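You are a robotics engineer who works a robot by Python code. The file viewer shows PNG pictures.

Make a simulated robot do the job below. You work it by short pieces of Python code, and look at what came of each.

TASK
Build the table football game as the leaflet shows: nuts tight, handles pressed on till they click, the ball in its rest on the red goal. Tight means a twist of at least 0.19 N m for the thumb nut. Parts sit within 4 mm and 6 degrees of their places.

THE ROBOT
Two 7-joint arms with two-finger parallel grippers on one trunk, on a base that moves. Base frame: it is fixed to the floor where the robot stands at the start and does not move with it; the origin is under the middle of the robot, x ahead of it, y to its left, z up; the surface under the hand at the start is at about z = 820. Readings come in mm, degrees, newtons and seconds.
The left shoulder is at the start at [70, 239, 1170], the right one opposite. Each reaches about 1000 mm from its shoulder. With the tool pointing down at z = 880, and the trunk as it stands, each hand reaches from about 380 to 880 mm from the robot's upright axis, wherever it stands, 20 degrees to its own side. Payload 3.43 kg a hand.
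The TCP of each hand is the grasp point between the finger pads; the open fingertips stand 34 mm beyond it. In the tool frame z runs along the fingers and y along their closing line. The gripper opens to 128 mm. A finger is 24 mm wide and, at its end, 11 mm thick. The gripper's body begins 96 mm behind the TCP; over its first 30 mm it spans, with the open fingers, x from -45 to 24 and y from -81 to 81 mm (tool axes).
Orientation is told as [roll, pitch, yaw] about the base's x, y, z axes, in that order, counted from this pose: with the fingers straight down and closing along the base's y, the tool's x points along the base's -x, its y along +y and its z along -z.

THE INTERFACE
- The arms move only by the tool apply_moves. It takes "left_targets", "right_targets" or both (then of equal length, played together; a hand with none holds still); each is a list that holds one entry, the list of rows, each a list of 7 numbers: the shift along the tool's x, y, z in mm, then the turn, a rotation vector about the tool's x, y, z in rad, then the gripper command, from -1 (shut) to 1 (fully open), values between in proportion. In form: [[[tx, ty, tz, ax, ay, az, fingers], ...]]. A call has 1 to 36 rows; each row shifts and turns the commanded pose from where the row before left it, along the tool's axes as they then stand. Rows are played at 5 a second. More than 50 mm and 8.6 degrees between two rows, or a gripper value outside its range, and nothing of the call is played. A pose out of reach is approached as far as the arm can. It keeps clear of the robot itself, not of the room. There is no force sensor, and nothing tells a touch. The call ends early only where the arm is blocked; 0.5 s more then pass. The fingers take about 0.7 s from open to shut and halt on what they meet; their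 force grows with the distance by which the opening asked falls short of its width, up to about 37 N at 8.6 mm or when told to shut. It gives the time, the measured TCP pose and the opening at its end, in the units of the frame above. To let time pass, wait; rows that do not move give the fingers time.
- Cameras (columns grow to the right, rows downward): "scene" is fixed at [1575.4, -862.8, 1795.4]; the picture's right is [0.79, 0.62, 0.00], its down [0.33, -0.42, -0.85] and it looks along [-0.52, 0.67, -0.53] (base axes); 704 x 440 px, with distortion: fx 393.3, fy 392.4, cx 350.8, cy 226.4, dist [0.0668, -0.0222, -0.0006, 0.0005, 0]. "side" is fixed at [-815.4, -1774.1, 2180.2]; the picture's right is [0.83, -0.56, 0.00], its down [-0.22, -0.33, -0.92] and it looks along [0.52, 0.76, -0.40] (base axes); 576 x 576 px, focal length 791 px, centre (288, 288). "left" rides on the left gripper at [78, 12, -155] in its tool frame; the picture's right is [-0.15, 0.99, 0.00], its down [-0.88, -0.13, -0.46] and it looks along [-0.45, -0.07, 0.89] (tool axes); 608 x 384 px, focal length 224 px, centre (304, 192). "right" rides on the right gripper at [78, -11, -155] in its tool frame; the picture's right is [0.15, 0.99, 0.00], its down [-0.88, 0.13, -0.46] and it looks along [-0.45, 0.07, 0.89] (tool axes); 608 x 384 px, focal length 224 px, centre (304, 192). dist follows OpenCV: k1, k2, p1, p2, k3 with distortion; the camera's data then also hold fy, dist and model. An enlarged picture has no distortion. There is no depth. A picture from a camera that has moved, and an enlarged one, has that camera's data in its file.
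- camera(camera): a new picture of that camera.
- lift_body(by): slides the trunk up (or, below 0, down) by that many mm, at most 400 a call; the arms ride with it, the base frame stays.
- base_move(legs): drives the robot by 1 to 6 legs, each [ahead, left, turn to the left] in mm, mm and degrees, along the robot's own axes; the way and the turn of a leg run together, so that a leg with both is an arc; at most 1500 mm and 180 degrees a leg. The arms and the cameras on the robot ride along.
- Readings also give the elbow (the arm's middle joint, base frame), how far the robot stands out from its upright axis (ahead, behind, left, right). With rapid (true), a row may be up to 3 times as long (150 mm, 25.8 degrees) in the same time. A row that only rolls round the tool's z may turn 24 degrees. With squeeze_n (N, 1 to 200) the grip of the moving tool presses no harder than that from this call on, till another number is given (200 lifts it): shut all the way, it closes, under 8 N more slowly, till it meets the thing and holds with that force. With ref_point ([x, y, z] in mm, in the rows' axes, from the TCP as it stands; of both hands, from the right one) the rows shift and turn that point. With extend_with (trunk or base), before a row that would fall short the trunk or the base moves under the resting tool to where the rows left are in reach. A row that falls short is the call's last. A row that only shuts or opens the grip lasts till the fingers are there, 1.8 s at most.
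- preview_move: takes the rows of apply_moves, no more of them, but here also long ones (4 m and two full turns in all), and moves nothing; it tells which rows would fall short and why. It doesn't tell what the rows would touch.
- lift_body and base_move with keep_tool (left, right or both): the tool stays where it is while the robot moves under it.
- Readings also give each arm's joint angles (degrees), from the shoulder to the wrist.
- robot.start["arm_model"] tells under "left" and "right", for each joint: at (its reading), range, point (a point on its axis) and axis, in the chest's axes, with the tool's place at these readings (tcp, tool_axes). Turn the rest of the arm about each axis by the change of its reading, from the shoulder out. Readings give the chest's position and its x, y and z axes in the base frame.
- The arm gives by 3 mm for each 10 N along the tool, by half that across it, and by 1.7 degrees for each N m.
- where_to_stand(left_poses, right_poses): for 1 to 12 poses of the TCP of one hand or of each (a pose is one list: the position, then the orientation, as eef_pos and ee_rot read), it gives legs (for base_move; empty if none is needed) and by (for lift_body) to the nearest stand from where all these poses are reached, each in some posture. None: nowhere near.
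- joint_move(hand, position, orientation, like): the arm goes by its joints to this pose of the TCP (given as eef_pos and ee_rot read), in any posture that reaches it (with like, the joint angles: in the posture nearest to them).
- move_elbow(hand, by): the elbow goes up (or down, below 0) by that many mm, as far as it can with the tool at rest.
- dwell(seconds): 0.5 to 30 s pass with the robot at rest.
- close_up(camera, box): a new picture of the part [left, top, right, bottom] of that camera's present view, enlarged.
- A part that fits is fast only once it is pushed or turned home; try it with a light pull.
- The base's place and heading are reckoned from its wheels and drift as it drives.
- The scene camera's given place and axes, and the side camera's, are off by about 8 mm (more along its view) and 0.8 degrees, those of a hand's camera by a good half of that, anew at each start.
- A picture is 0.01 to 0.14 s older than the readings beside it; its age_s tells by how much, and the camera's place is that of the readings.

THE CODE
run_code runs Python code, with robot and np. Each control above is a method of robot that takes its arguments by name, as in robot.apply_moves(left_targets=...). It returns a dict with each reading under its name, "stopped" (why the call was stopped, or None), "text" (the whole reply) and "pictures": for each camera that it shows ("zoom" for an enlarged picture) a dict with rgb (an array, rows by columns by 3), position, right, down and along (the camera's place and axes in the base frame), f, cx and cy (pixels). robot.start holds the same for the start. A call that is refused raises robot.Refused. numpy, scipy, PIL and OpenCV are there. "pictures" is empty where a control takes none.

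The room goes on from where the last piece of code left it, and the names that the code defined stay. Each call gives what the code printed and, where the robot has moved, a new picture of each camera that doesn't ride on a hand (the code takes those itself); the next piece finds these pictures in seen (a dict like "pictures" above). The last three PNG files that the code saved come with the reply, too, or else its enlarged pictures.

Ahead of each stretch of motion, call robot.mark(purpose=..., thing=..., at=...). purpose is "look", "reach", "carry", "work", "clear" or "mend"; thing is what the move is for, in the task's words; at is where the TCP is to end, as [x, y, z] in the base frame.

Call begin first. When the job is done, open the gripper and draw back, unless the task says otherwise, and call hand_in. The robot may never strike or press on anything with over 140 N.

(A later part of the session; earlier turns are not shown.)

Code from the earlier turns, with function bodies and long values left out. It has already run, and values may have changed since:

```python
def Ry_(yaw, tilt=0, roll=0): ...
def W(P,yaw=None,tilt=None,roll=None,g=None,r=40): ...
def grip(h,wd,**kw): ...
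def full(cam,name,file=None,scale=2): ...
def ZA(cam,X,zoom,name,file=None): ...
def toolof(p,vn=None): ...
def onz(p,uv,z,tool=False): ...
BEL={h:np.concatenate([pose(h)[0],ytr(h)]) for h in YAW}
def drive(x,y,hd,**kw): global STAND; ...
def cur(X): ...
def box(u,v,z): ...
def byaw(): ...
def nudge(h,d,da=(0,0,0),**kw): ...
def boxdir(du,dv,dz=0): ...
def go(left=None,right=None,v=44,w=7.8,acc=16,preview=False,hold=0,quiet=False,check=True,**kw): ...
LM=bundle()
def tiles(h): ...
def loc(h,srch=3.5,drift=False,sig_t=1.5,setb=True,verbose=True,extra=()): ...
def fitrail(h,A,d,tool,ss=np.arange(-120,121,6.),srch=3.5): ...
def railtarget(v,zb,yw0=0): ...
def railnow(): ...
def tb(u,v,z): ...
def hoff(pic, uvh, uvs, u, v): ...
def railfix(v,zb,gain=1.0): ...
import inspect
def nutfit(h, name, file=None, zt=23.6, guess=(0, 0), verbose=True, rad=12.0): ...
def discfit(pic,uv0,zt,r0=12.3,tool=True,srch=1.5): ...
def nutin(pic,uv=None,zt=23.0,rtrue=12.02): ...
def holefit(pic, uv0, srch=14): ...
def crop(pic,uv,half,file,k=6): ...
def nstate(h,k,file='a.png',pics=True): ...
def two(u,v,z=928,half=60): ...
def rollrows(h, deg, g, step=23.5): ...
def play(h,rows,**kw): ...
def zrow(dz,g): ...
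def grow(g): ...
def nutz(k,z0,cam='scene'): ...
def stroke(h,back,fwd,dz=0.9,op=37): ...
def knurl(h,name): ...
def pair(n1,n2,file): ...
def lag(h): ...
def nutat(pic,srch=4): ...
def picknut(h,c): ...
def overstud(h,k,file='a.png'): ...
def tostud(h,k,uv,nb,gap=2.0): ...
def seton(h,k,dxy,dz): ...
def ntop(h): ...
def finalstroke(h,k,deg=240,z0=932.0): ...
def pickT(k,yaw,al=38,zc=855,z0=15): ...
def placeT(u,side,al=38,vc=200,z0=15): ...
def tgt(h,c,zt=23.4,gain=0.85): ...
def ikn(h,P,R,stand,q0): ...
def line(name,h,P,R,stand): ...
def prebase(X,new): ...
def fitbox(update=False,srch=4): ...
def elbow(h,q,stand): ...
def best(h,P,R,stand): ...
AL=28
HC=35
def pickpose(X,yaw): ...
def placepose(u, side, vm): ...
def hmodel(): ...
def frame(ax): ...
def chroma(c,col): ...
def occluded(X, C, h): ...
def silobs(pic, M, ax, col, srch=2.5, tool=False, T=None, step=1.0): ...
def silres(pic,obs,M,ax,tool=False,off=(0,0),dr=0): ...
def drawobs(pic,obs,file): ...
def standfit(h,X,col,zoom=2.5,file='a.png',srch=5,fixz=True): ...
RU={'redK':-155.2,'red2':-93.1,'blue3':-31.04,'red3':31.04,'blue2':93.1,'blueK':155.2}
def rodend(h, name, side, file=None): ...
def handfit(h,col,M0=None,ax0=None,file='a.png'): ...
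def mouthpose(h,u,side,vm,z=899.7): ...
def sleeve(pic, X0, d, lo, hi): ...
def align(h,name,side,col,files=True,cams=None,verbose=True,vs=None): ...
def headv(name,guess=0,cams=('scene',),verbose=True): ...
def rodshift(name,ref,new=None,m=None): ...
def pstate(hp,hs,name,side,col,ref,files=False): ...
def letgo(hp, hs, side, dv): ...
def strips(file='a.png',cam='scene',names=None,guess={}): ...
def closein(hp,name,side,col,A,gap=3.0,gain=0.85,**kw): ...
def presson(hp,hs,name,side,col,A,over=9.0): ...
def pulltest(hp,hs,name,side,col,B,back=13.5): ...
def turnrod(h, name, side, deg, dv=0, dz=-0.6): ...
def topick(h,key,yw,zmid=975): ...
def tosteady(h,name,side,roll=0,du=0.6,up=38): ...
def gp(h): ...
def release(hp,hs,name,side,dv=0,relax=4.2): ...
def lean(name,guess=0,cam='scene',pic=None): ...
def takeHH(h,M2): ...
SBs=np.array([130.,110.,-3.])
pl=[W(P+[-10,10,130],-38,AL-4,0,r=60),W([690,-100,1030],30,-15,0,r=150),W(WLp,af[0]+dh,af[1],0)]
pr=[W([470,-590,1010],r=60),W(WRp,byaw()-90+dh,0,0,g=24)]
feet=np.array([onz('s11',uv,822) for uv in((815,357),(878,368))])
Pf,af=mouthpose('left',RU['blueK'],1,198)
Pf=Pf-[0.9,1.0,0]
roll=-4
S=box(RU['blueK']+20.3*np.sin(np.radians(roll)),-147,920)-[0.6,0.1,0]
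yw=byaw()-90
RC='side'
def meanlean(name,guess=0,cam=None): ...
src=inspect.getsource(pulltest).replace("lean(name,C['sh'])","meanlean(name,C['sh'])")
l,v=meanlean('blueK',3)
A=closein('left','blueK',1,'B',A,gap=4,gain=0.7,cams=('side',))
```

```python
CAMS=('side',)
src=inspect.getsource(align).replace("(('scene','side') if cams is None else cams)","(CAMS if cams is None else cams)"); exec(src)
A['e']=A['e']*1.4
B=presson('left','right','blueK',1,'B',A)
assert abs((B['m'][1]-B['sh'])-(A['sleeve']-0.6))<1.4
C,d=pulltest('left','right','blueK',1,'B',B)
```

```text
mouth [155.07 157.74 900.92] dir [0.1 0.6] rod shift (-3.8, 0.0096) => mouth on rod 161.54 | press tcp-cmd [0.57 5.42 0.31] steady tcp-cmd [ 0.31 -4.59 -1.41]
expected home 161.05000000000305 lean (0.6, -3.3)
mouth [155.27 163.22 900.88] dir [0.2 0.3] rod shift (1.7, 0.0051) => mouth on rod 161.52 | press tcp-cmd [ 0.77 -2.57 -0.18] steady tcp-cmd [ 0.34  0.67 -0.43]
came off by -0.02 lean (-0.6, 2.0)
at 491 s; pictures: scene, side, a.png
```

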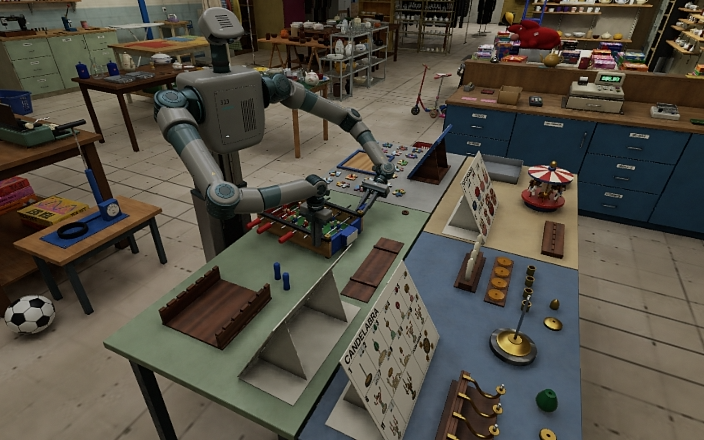

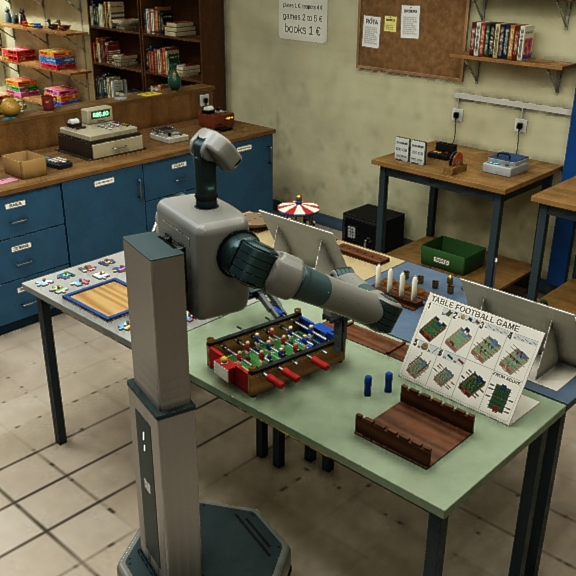

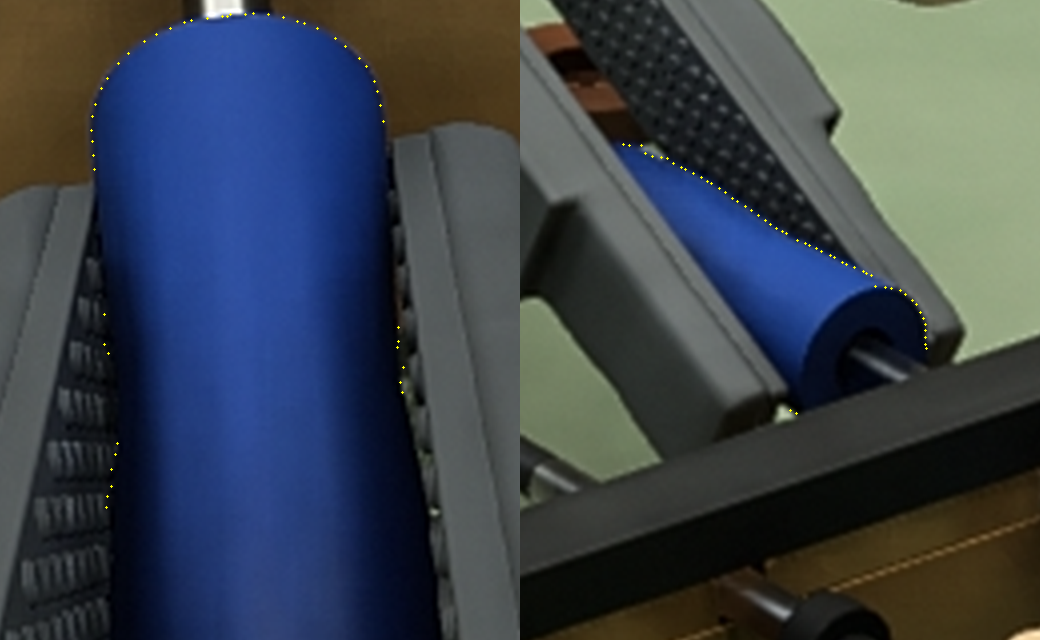

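```python
l,v=release('left','right','blueK',1); print(meanlean('blueK',cam='scene'))
assert abs(l)<3.6
def fetchblue(key,yw):
    X=cur(LM[key]); Pp=pickpose(X,yw)+[0,0,1]; zt=Ry_(yw,AL)[:,2]; P=BEL['left'][:3]; zc=Ry_(*BEL['left'][3:6])[:,2]; a=P-zc*40; a[2]=1010; b=Pp-zt*100; b[2]=1000; aa=BEL['left'][3:6]
    pl=[W(a,aa[0],aa[1]+6,0,r=50),W(b,yw,AL,0,g=50,r=50),W(Pp,yw,AL,0)]
    PR=BEL['right'][:3]; pr=[W(PR+[0,0,85],r=35),W([410,-270,1005],byaw()-90,0,0,g=24)]
    robot.mark(purpose='reach',thing='blue handle',at=[float(x) for x in Pp])
    go(left=pl,right=pr)
    M2,obs=standfit('left',X,'B',zoom=3,srch=5); P,R=toolof('hs'); c=(M2+[0,0,HC]-P)@R; print('crossing in tool',c); return M2,c
M2,c=fetchblue('hB1',-20)
print([(n,meanlean(n)) for n in RU])
```

```text
handle let go (-1.2, 0.8) (array([ 154.85, -150.64,  899.59]), array([ 0.26, -0.48, -0.16]))
rod let go (-3.8, 1.0) (array([ 153.95, -151.3 ,  899.82]), array([-0.64, -1.14,  0.07]))
(-3.4, 0.2)
Traceback (most recent call last):
  File "code166", line 3, in <module>
    assert abs(l)<3.6
           ^^^^^^^^^^
AssertionError
at 493 s; pictures: scene, side, 1628_zoom.png, 1629_zoom.png, 1630_zoom.png
```

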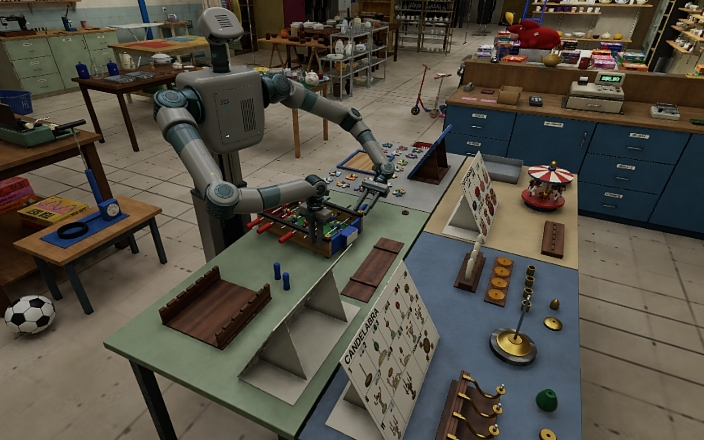

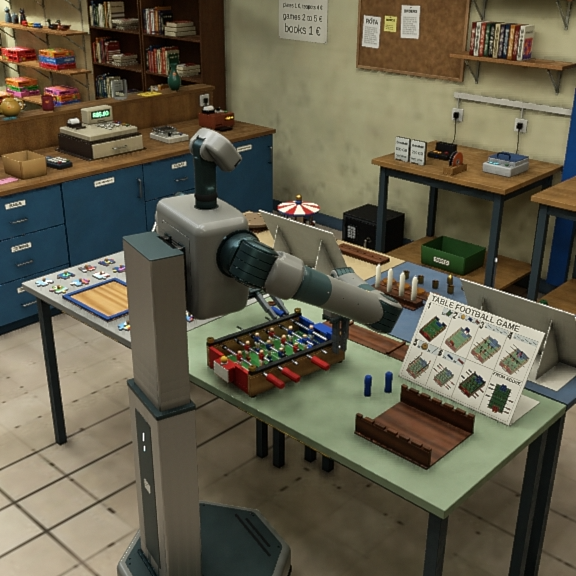

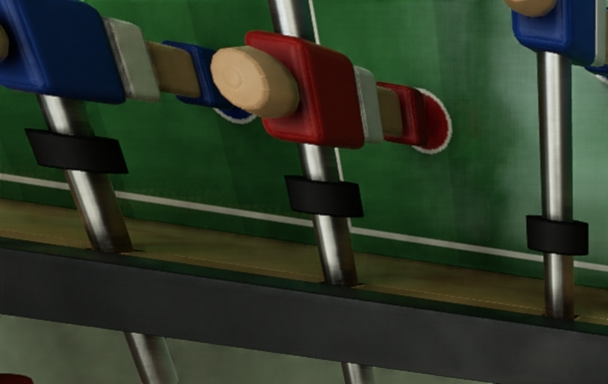

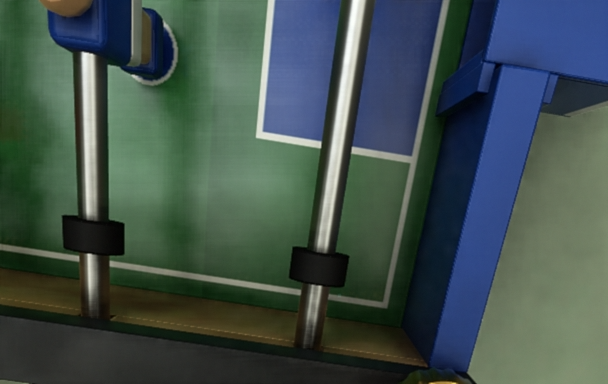

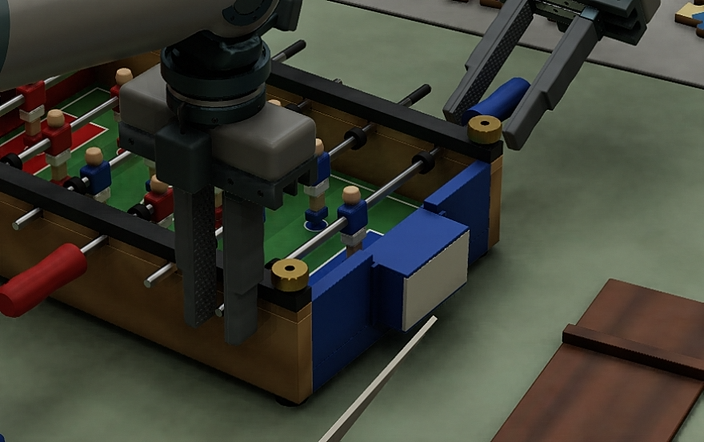

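```python
def trim(h,name,side,l0,a):
    robot.mark(purpose='mend',thing=('blue' if name[0]=='b' else 'red')+' rod',at=[float(x) for x in BEL[h][:3]])
    du=RU[name]-a[0]
    if abs(du)>0.6: nudge(h,boxdir(0.8*du,0,0)); print('centred',gp(h))
    play(h,grow(0)); l,v=meanlean(name); print('gripped',l,v,gp(h))
    if abs(l)>1.2: turnrod(h,name,side,-l,dz=0); print('turned',meanlean(name),gp(h))
    play(h,grow(24)); r=meanlean(name); print('open',r,meanlean(name,cam='scene'),gp(h)); return r
trim('right','blueK',-1,-3.6,[153.95]); strips('a.png',cam='side')
```

```text
centred (array([ 155.41, -150.2 ,  899.49]), array([-0.19, -0.04, -0.26]))
gripped -2.5 0.4 (array([ 155.91, -150.08,  899.08]), array([ 0.31,  0.08, -0.67]))
turned (-0.6, 0.2) (array([ 155.63, -150.52,  899.24]), array([ 0.04, -0.36, -0.51]))
open (-8.8, 0.0) (-8.2, -0.6) (array([ 155.95, -150.35,  899.25]), array([ 0.36, -0.18, -0.5 ]))
redK nu 0.83 nv -0.56
red2 nu 0.82 nv -0.57
blue3 nu 0.80 nv -0.60
red3 nu 0.79 nv -0.62
blue2 nu 0.78 nv -0.62
blueK nu 0.76 nv -0.65
at 496 s; pictures: scene, side, a.png
```

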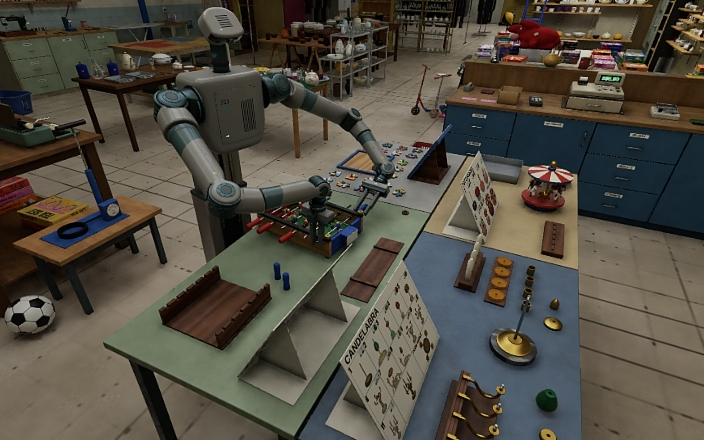

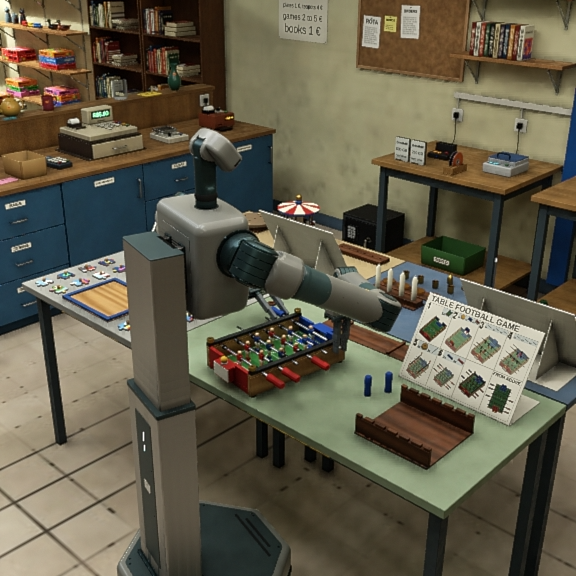

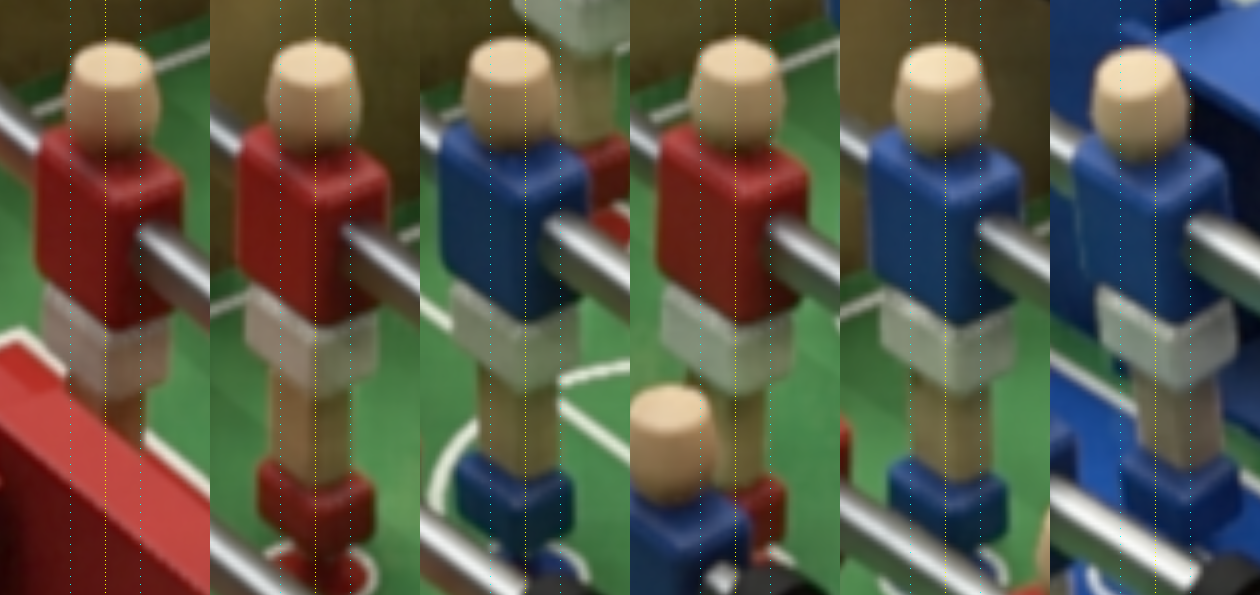

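```python
def settle(h,name,side,lt=1.2,wall=0.6):
    # rod held by its plain end: stand the men upright and lay the rod against the slot's side toward which it rolls
    fw=1 if name[0]=='r' else -1
    l,v=meanlean(name); a,e=gp(h); du=RU[name]+fw*wall-a[0]; deg=-fw*lt-l; print('held',l,v,a)
    b=BEL[h]; r=20.3; a0=b[5]*side; a1=a0+deg
    d=boxdir(r*(np.sin(np.radians(a1))-np.sin(np.radians(a0)))+du,-v if abs(v)>0.8 else 0,r*(np.cos(np.radians(a1))-np.cos(np.radians(a0))))
    go(**{h:[W(b[:3]+d,b[3],b[4],a1*side)]},v=3,w=2.5,acc=3,quiet=True); a,e=gp(h); print('turned',meanlean(name),a,e); return a
robot.mark(purpose='mend',thing='blue rod',at=[float(x) for x in BEL['right'][:3]])
play('right',grow(0)); a=settle('right','blueK',-1)
if a[0]>154.95: nudge('right',boxdir(154.5-a[0],0,0)); print(gp('right'),meanlean('blueK'))
play('right',grow(24)); print('open',meanlean('blueK'),meanlean('blueK',cam='scene'),gp('right')); strips('a.png',cam='side')
```

```text
held -8.8 -1.2 [ 155.7  -150.78  899.05]
turned (-0.9, 3.0) [ 154.78 -149.31  899.24] [ 0.29 -0.35 -0.51]
open (-0.8, 2.9) (11.1, 3.6) (array([ 154.16, -149.52,  899.49]), array([-0.33, -0.56, -0.26]))
redK nu 0.83 nv -0.56
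red2 nu 0.82 nv -0.57
blue3 nu 0.80 nv -0.60
red3 nu 0.79 nv -0.62
blue2 nu 0.78 nv -0.62
blueK nu 0.76 nv -0.65
at 499 s; pictures: scene, side, a.png
```

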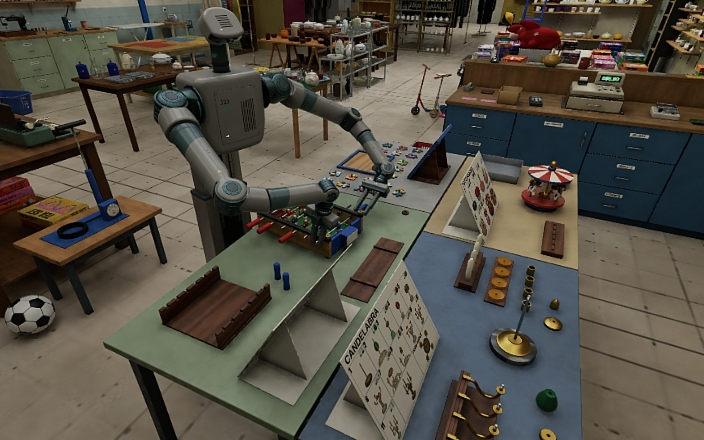

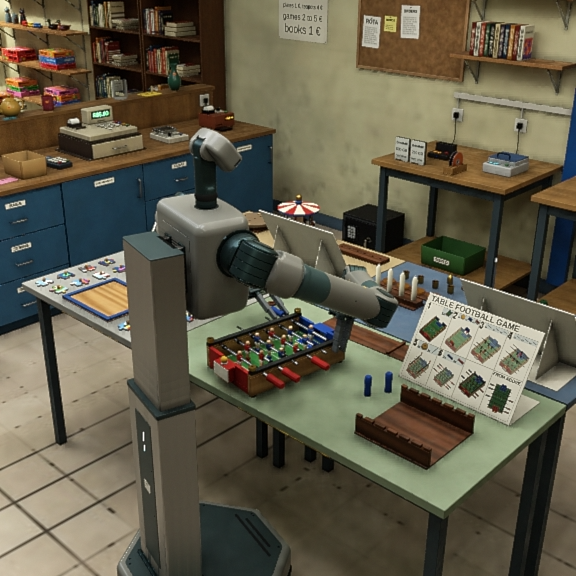

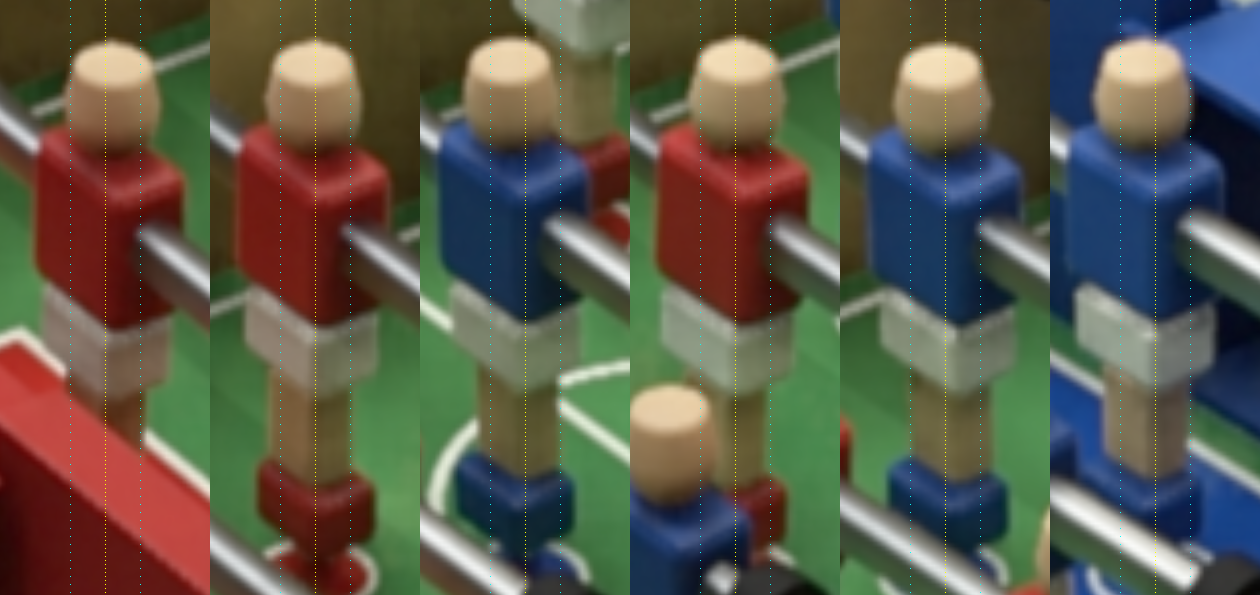

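```python
def fetchblue(key,yw):
    X=cur(LM[key]); Pp=pickpose(X,yw)+[0,0,1]; zt=Ry_(yw,AL)[:,2]; P=BEL['left'][:3]; zc=Ry_(*BEL['left'][3:6])[:,2]; a=P-zc*40; a[2]=1010; b=Pp-zt*100; b[2]=1000; aa=BEL['left'][3:6]
    pl=[W(a,aa[0],aa[1]+6,0,r=50),W(b,yw,AL,0,g=50,r=50),W(Pp,yw,AL,0)]
    PR=BEL['right'][:3]; zr=Ry_(*BEL['right'][3:6])[:,2]; pr=[W(PR-zr*85,r=35),W([410,-270,1005],byaw()-90,0,0,g=24)]
    robot.mark(purpose='reach',thing='blue handle',at=[float(x) for x in Pp])
    go(left=pl,right=pr)
    M2,obs=standfit('left',X,'B',zoom=3,srch=5); P,R=toolof('hs'); c=(M2+[0,0,HC]-P)@R; print('crossing in tool',c); return M2,c
M2,c=fetchblue('hB1',-20)
print([(n,meanlean(n),meanlean(n,cam='scene')) for n in RU])
```

```text
Traceback (most recent call last):
  File "code169", line 9, in <module>
    M2,c=fetchblue('hB1',-20)
         ~~~~~~~~~^^^^^^^^^^^
  File "code169", line 7, in fetchblue
    go(left=pl,right=pr)
    ~~^^^^^^^^^^^^^^^^^^
  File "code51", line 13, in go
    if 'every row is in reach' not in r['text']: raise RuntimeError('not moved: '+r['text'])
                                                 ^^^^^^^^^^^^^^^^^^^^^^^^^^^^^^^^^^^^^^^^^^^
RuntimeError: not moved: right hand would fall short: row 23, 24, 26 (row 23: joint 4 at its end (1 is at the shoulder); short by 5.0 mm and 0.0 degrees; the last pose is in reach with the trunk moved by 50.0 mm; with extend_with the robot looks for a place from which the rows are in reach)
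at 499 s; pictures: scene, side
```

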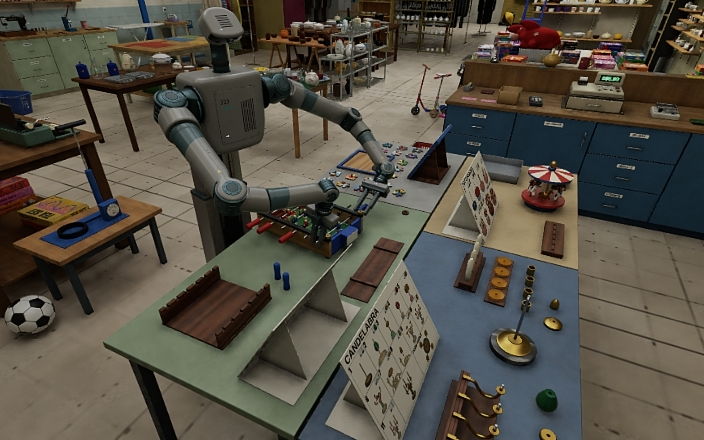

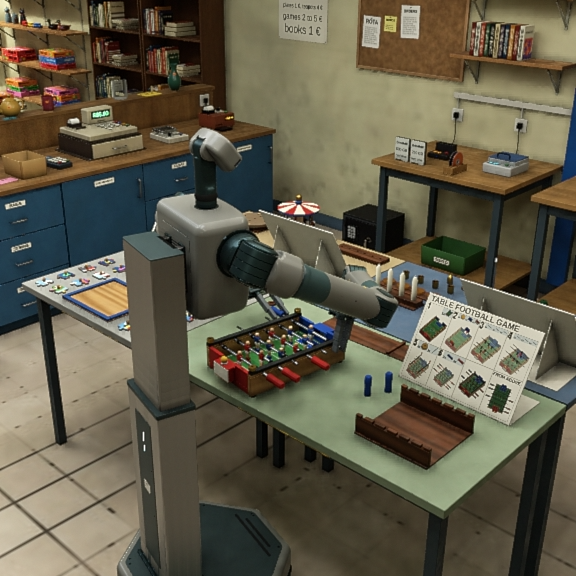

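```python
exec(inspect.getsource(fetchblue).replace("[410,-270,1005]","[500,-330,1000]"))
M2,c=fetchblue('hB1',-20)
print([(n,meanlean(n),meanlean(n,cam='scene')) for n in RU])
```

```text
left n 27 err [-0.15 -0.74  0.34] [-0.2  0.   0.2]
left [ 640.3 -102.7  863.1] [-20.2  28.    0.2] w 50.0 q [63.5, -5.4, -111.2, 87.7, -146.6, 72.5, -85.5]
t 505.5 stopped None base [136.8, 105.3, -3.5] chest z 1388.5
right n 27 err [-0.3 -0.9 -0.7] [ 0.13 -0.1   0.  ]
right [ 499.7 -330.9  999.3] [-86.3  -0.1   0. ] w 23.7 q [54.2, 79.3, -78.7, 130.4, -111.0, 76.1, -43.7]
t 505.5 stopped None base [136.8, 105.3, -3.5] chest z 1388.5
standing at [ 643.09 -103.97  818.94] n 127 rms 0.29 sd [0.1  0.05 0.1 ]
crossing in tool [0.87 0.08 9.92]
[('redK', (1.8, -0.4), (5.0, 1.0)), ('red2', (0.6, 0.8), (0.4, 0.2)), ('blue3', (-2.0, 3.4), (-1.7, 1.6)), ('red3', (2.4, 0.1), (2.3, 0.6)), ('blue2', (-2.3, 0.3), (-2.5, -0.8)), ('blueK', (-0.1, 2.0), (-0.5, 0.9))]
at 505 s; pictures: scene, side, a.png
```

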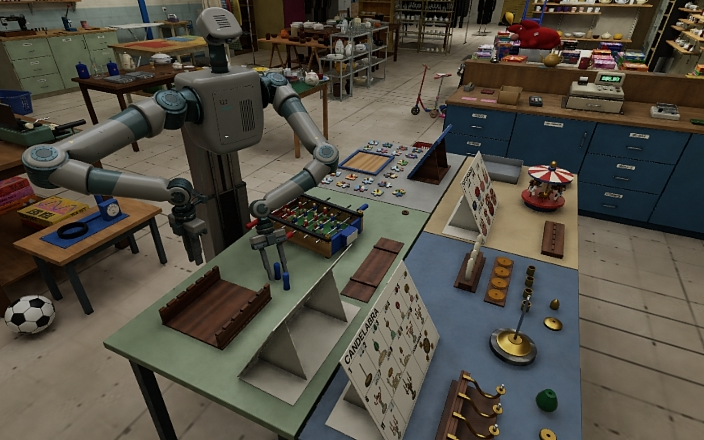

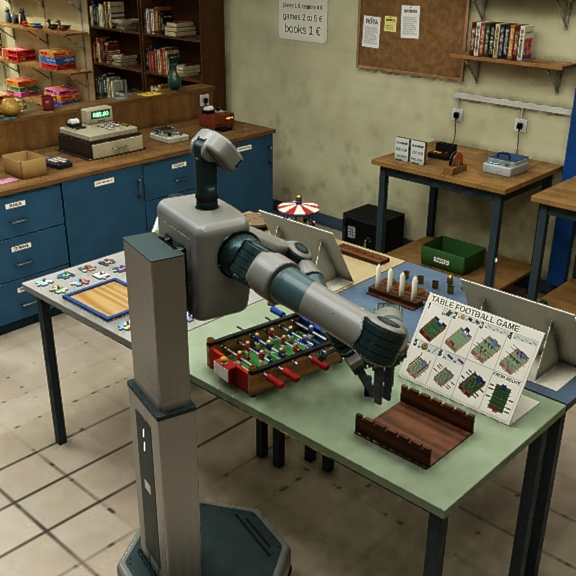

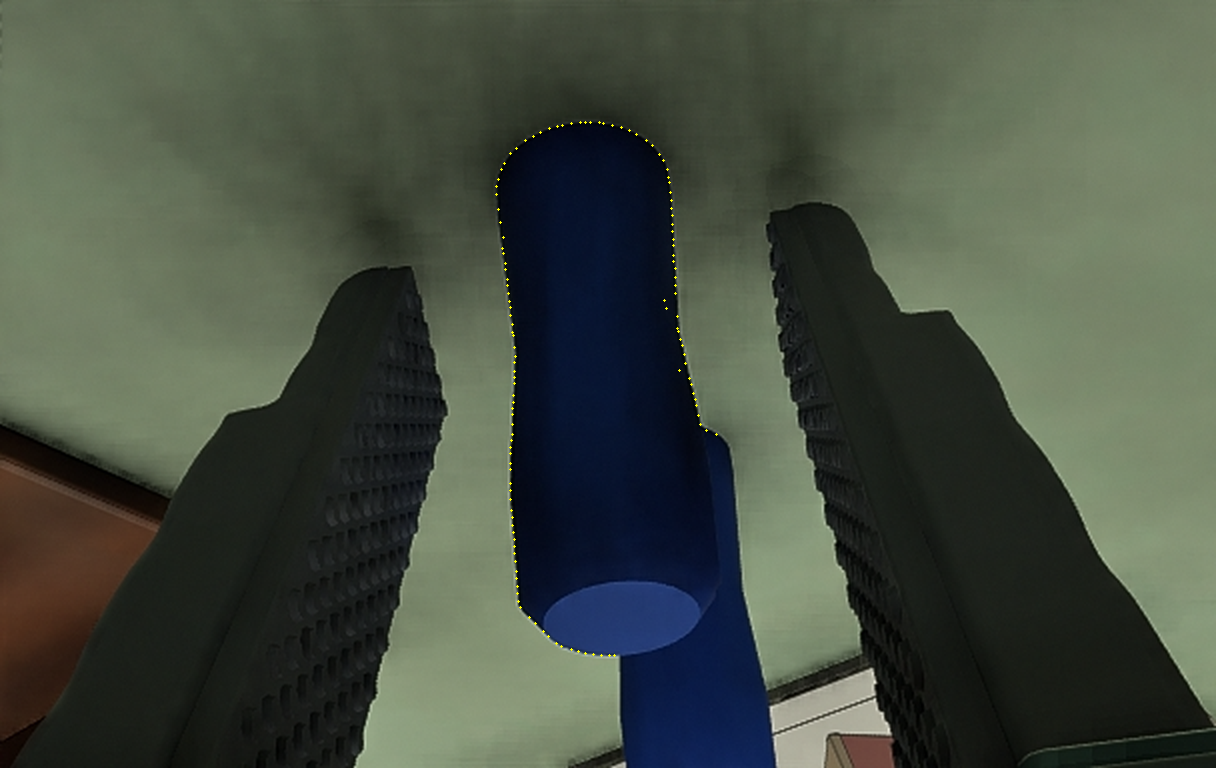

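```python
def carryblue(name,M2):
    takeHH('left',M2); grip('left',0)
    l1,v1=meanlean(name); l2,v2=meanlean(name,cam='scene'); roll=float(np.clip((l1+l2)/2,-4,0)); v=(v1+v2)/2
    Pf,af=mouthpose('left',RU[name],1,187.8+v+7); Pf=Pf-[1.0,1.0,-0.5]; P=BEL['left'][:3]; yw=BEL['left'][3]; b=Pf+boxdir(0,30,0); b[2]=1010
    pl=[W(P+[-8,5,150],yw+3,AL-5,0,r=60),W(b,af[0]-4,af[1]+5,0,r=70),W(Pf+boxdir(0,22,3),*af,r=18),W(Pf,*af)]
    S=box(RU[name]-0.3+20.3*np.sin(np.radians(roll)),-147,920.5)-[0.4,0,0]; y2=byaw()-90
    pr=[W(S+[0,0,85],y2,0,-roll,r=45),W(S,y2,0,-roll,g=24)]
    robot.mark(purpose='carry',thing='blue handle',at=[float(x) for x in Pf])
    go(left=pl,right=pr)
    uu,ve,T=rodend('right',name,-1,'b.png'); a,e=gp('right'); print(a,e,meanlean(name)); return uu,a
CAMS=('scene','side')
uu,a=carryblue('blue2',M2)
A=align('left','blue2',1,'B')
```

```text
in hand (array([17.31,  0.  , 40.82]), array([-0.47,  0.  , -0.88]))
left [ 639.8 -102.9  862.9] [-20.2  27.8   0.3] w 23.4 q [63.5, -5.5, -111.1, 87.7, -146.4, 72.5, -85.6]
t 506.4 stopped None base [136.8, 105.3, -3.5] chest z 1388.5
left n 26 err [-1.48  0.5   2.22] [0.23 0.2  0.  ]
left [586.7 471.  906.3] [ 93.8 -61.8   0. ] w 23.4 q [26.1, 71.5, -68.1, 85.6, -27.2, 54.9, -121.5]
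t 512.7 stopped None base [136.7, 105.3, -3.5] chest z 1387.0
right n 26 err [-1.68 -1.12  1.2 ] [ 0.13  0.1  -0.2 ]
right [610.   85.4 921.7] [-86.3   0.1   2.1] w 23.7 q [57.0, 17.0, -86.5, 106.7, -124.3, 92.4, -8.9]
t 512.7 stopped None base [136.7, 105.3, -3.5] chest z 1387.0
blue2 u [92.85 92.8  92.8  92.8 ] far edge v 156.9 tcp in box [  91.42 -147.8   921.96]
[  92.16 -147.83  901.68] [-0.24 -0.85  1.46] (-2.2, 0.3)
blue2 mouth [ 91.57 195.51 902.68] (by hand pose [ 91.81 195.86 902.69] ) dir deg [-0.12 -0.04] rod u,z [ 93.   899.71] sleeve {'a_left': np.float64(161.8), 'a_scene': np.float64(161.5), 'a_side': np.float64(162.0)}
  mouth-rod (u,z) [-1.43  2.97] sd [0.07 0.09] n {'a_left': (57, 7), 'a_scene': (69, 8), 'a_side': (80, 8)} offs [-0.51  0.12  0.   -0.   -0.31 -0.67] tcp-cmd (box) [-0.35  2.29  2.51]
at 513 s; pictures: scene, side, b.png, a.png
```

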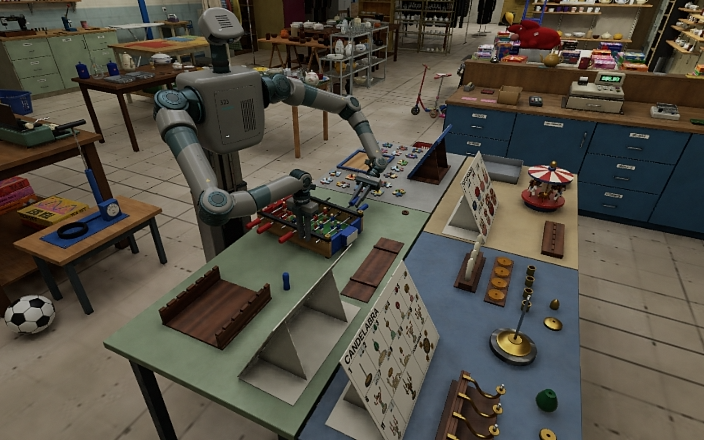

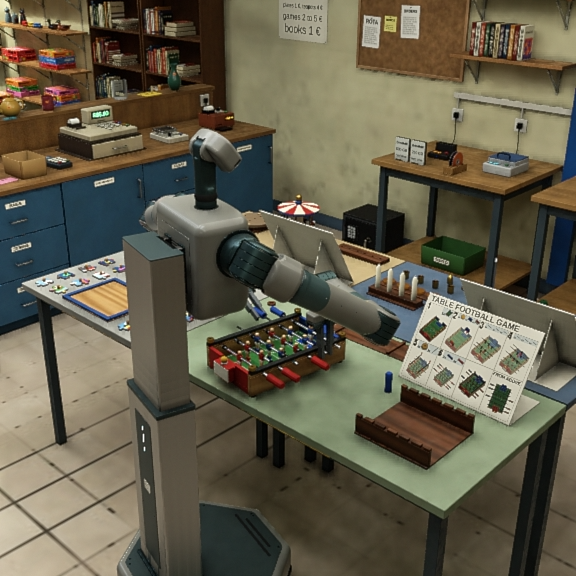

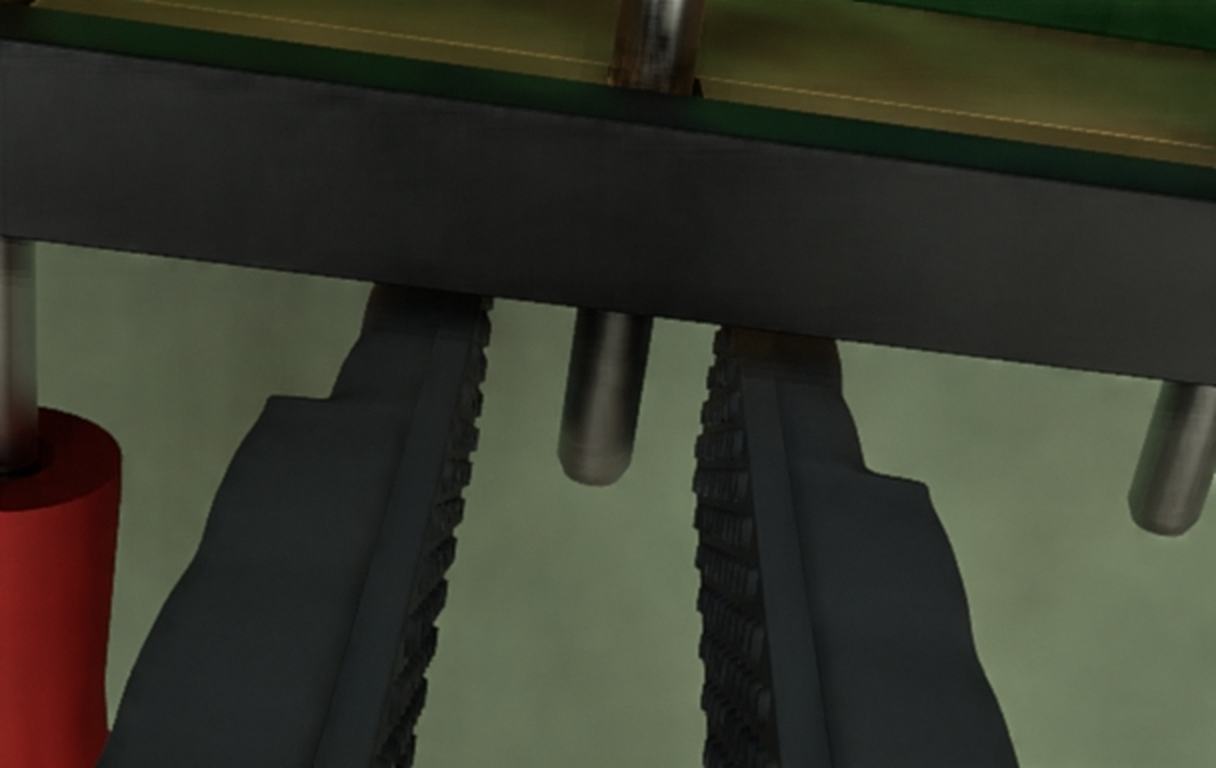

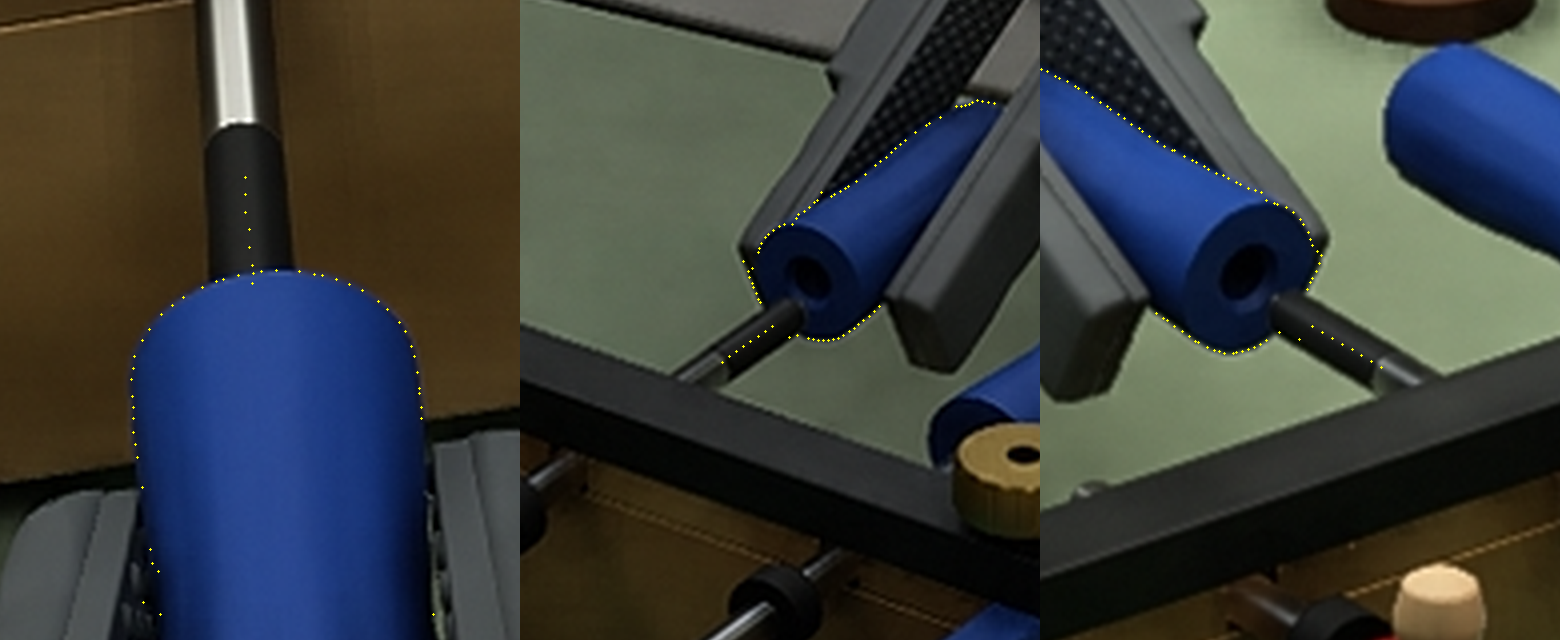

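```python
def mountblue(name,A):
    robot.mark(purpose='reach',thing='blue rod',at=[float(x) for x in BEL['right'][:3]]); play('right',grow(0)); l,v=meanlean(name); a,e=gp('right'); print('gripped',l,v,a,e)
    if abs(l)>2.6 or abs(v)>1.8: settle('right',name,-1)
    ZA(RC,tb(RU[name],0,915),6,'ref')
    robot.mark(purpose='carry',thing='blue handle',at=[float(x) for x in BEL['left'][:3]+boxdir(0,-8)])
    A=align('left',name,1,'B',files=False)
    if np.hypot(*A['e'])>1.0: A=closein('left',name,1,'B',A,gap=4,gain=0.7)
    if np.hypot(*A['e'])>1.5: A=closein('left',name,1,'B',A,gap=2,gain=0.6)
    assert np.hypot(*A['e'])<1.6
    B=presson('left','right',name,1,'B',A)
    assert abs((B['m'][1]-B['sh'])-(A['sleeve']-0.6))<1.4
    C,d=pulltest('left','right',name,1,'B',B); return A,B,C,d
A,B,C,d=mountblue('blue2',A)
```

```text
gripped -2.7 0.1 [  92.74 -147.94  901.95] [ 0.34 -0.97  1.73]
held -2.8 0.1 [  92.74 -147.94  901.95]
turned (0.7, 0.2) [  92.89 -148.01  901.58] [ 0.73 -1.04  1.36]
blue2 mouth [ 91.27 195.19 902.12] (by hand pose [ 91.5  195.49 901.97] ) dir deg [-0.17  0.03] rod u,z [ 93.51 899.77] sleeve {'a_left': np.float64(161.0), 'a_scene': np.float64(161.6), 'a_side': np.float64(161.6)}
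  mouth-rod (u,z) [-2.24  2.34] sd [0.07 0.09] n {'a_left': (68, 7), 'a_scene': (72, 8), 'a_side': (77, 8)} offs [-0.45  0.19 -0.34 -0.12 -0.5  -0.69] tcp-cmd (box) [-0.67  1.92  1.8 ]
blue2 mouth [ 93.46 191.21 899.26] (by hand pose [ 93.48 191.2  899.09] ) dir deg [-0.22  0.02] rod u,z [ 93.73 899.94] sleeve {'a_left': np.float64(161.0), 'a_scene': np.float64(162.0), 'a_side': np.float64(162.0)}
  mouth-rod (u,z) [-0.27 -0.67] sd [0.07 0.09] n {'a_left': (59, 7), 'a_scene': (75, 6), 'a_side': (73, 7)} offs [-0.26 -0.02 -0.17 -0.45 -0.41 -0.53] tcp-cmd (box) [-0.28  1.62  0.55]
mouth [ 93.62 158.87 899.5 ] dir [0.4 0.1] rod shift (-1.8, 0.0045) => mouth on rod 160.67 | press tcp-cmd [0.37 8.81 0.56] steady tcp-cmd [ 0.69 -2.63  1.4 ]
expected home 160.60000000000295 lean (1.0, -1.4)
mouth [ 93.48 161.02 899.49] dir [ 0.3 -0. ] rod shift (0.2, 0.0017) => mouth on rod 160.82 | press tcp-cmd [ 0.23 -2.47  0.3 ] steady tcp-cmd [ 0.73 -0.48  1.43]
came off by 0.15 lean (1.1, 0.5)
at 519 s; pictures: scene, side, a.png
```

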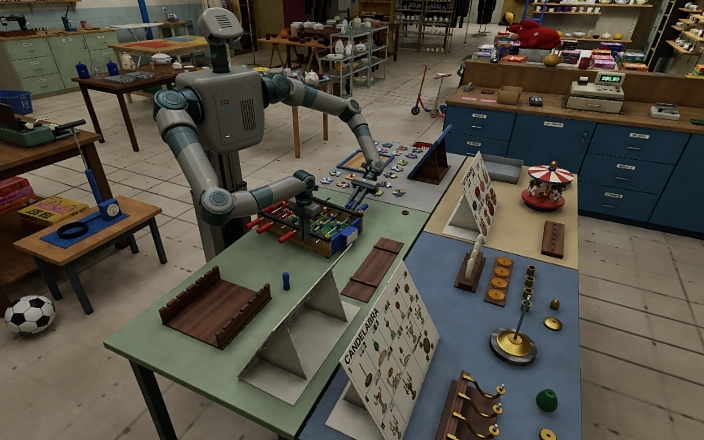

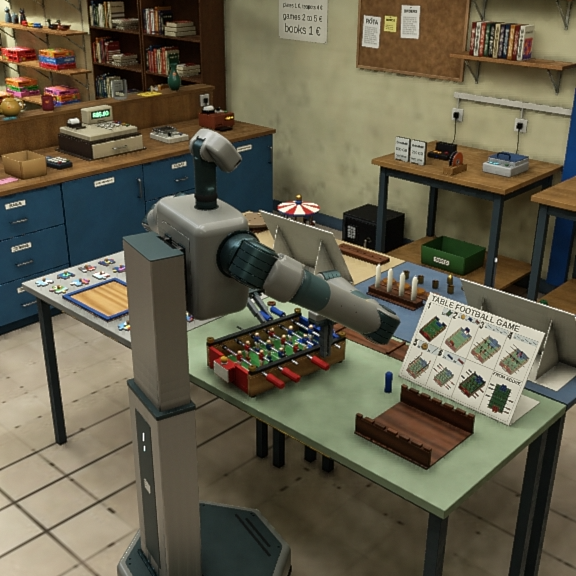

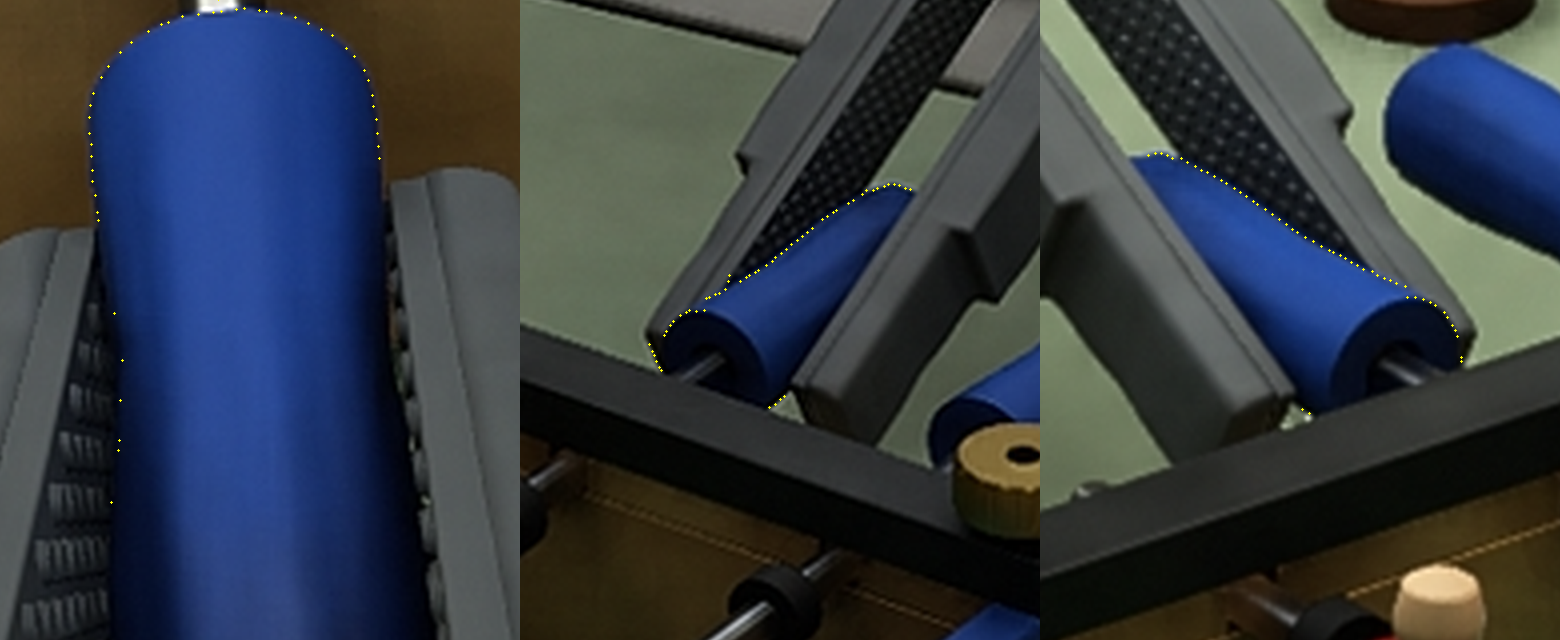

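```python
l,v=release('left','right','blue2',1,relax=3.0)
assert abs(l)<3.6
M2,c=fetchblue('hB2',-25)
print([(n,meanlean(n),meanlean(n,cam='scene')) for n in RU])
```

```text
handle let go (1.1, 1.0) (array([  92.86, -147.24,  901.62]), array([ 0.7 , -0.26,  1.41]))
rod let go (1.1, 1.1) (array([  91.41, -146.94,  899.68]), array([-0.75,  0.03, -0.53]))
left n 28 err [ 0.09  0.8  -0.36] [ 0.  -0.1  0.1]
left [ 710.4 -121.8  862.4] [-25.   27.9   0.1] w 49.6 q [65.5, -6.8, -109.1, 75.2, -140.7, 61.9, -99.3]
t 528.0 stopped None base [136.8, 105.3, -3.5] chest z 1385.3
right n 28 err [-2.3 -0.9 -1.4] [ 0.03 -0.1  -0.2 ]
right [ 497.7 -330.9  998.6] [-86.4  -0.1  -0.2] w 23.8 q [54.5, 79.5, -78.8, 130.7, -110.7, 76.5, -43.5]
t 528.0 stopped None base [136.8, 105.3, -3.5] chest z 1385.3
standing at [ 711.72 -123.89  819.69] n 162 rms 0.16 sd [0.08 0.05 0.08]
crossing in tool [ 2.31 -1.26  8.65]
[('redK', (3.0, -0.7), (1.6, 3.8)), ('red2', (1.2, 1.1), (2.8, 1.4)), ('blue3', (-1.7, 3.7), (-1.8, 1.3)), ('red3', (2.3, 0.0), (2.8, 0.6)), ('blue2', (0.9, 0.9), (1.4, -0.3)), ('blueK', (-1.4, 2.6), (-1.5, 0.5))]
at 528 s; pictures: scene, side, a.png
```

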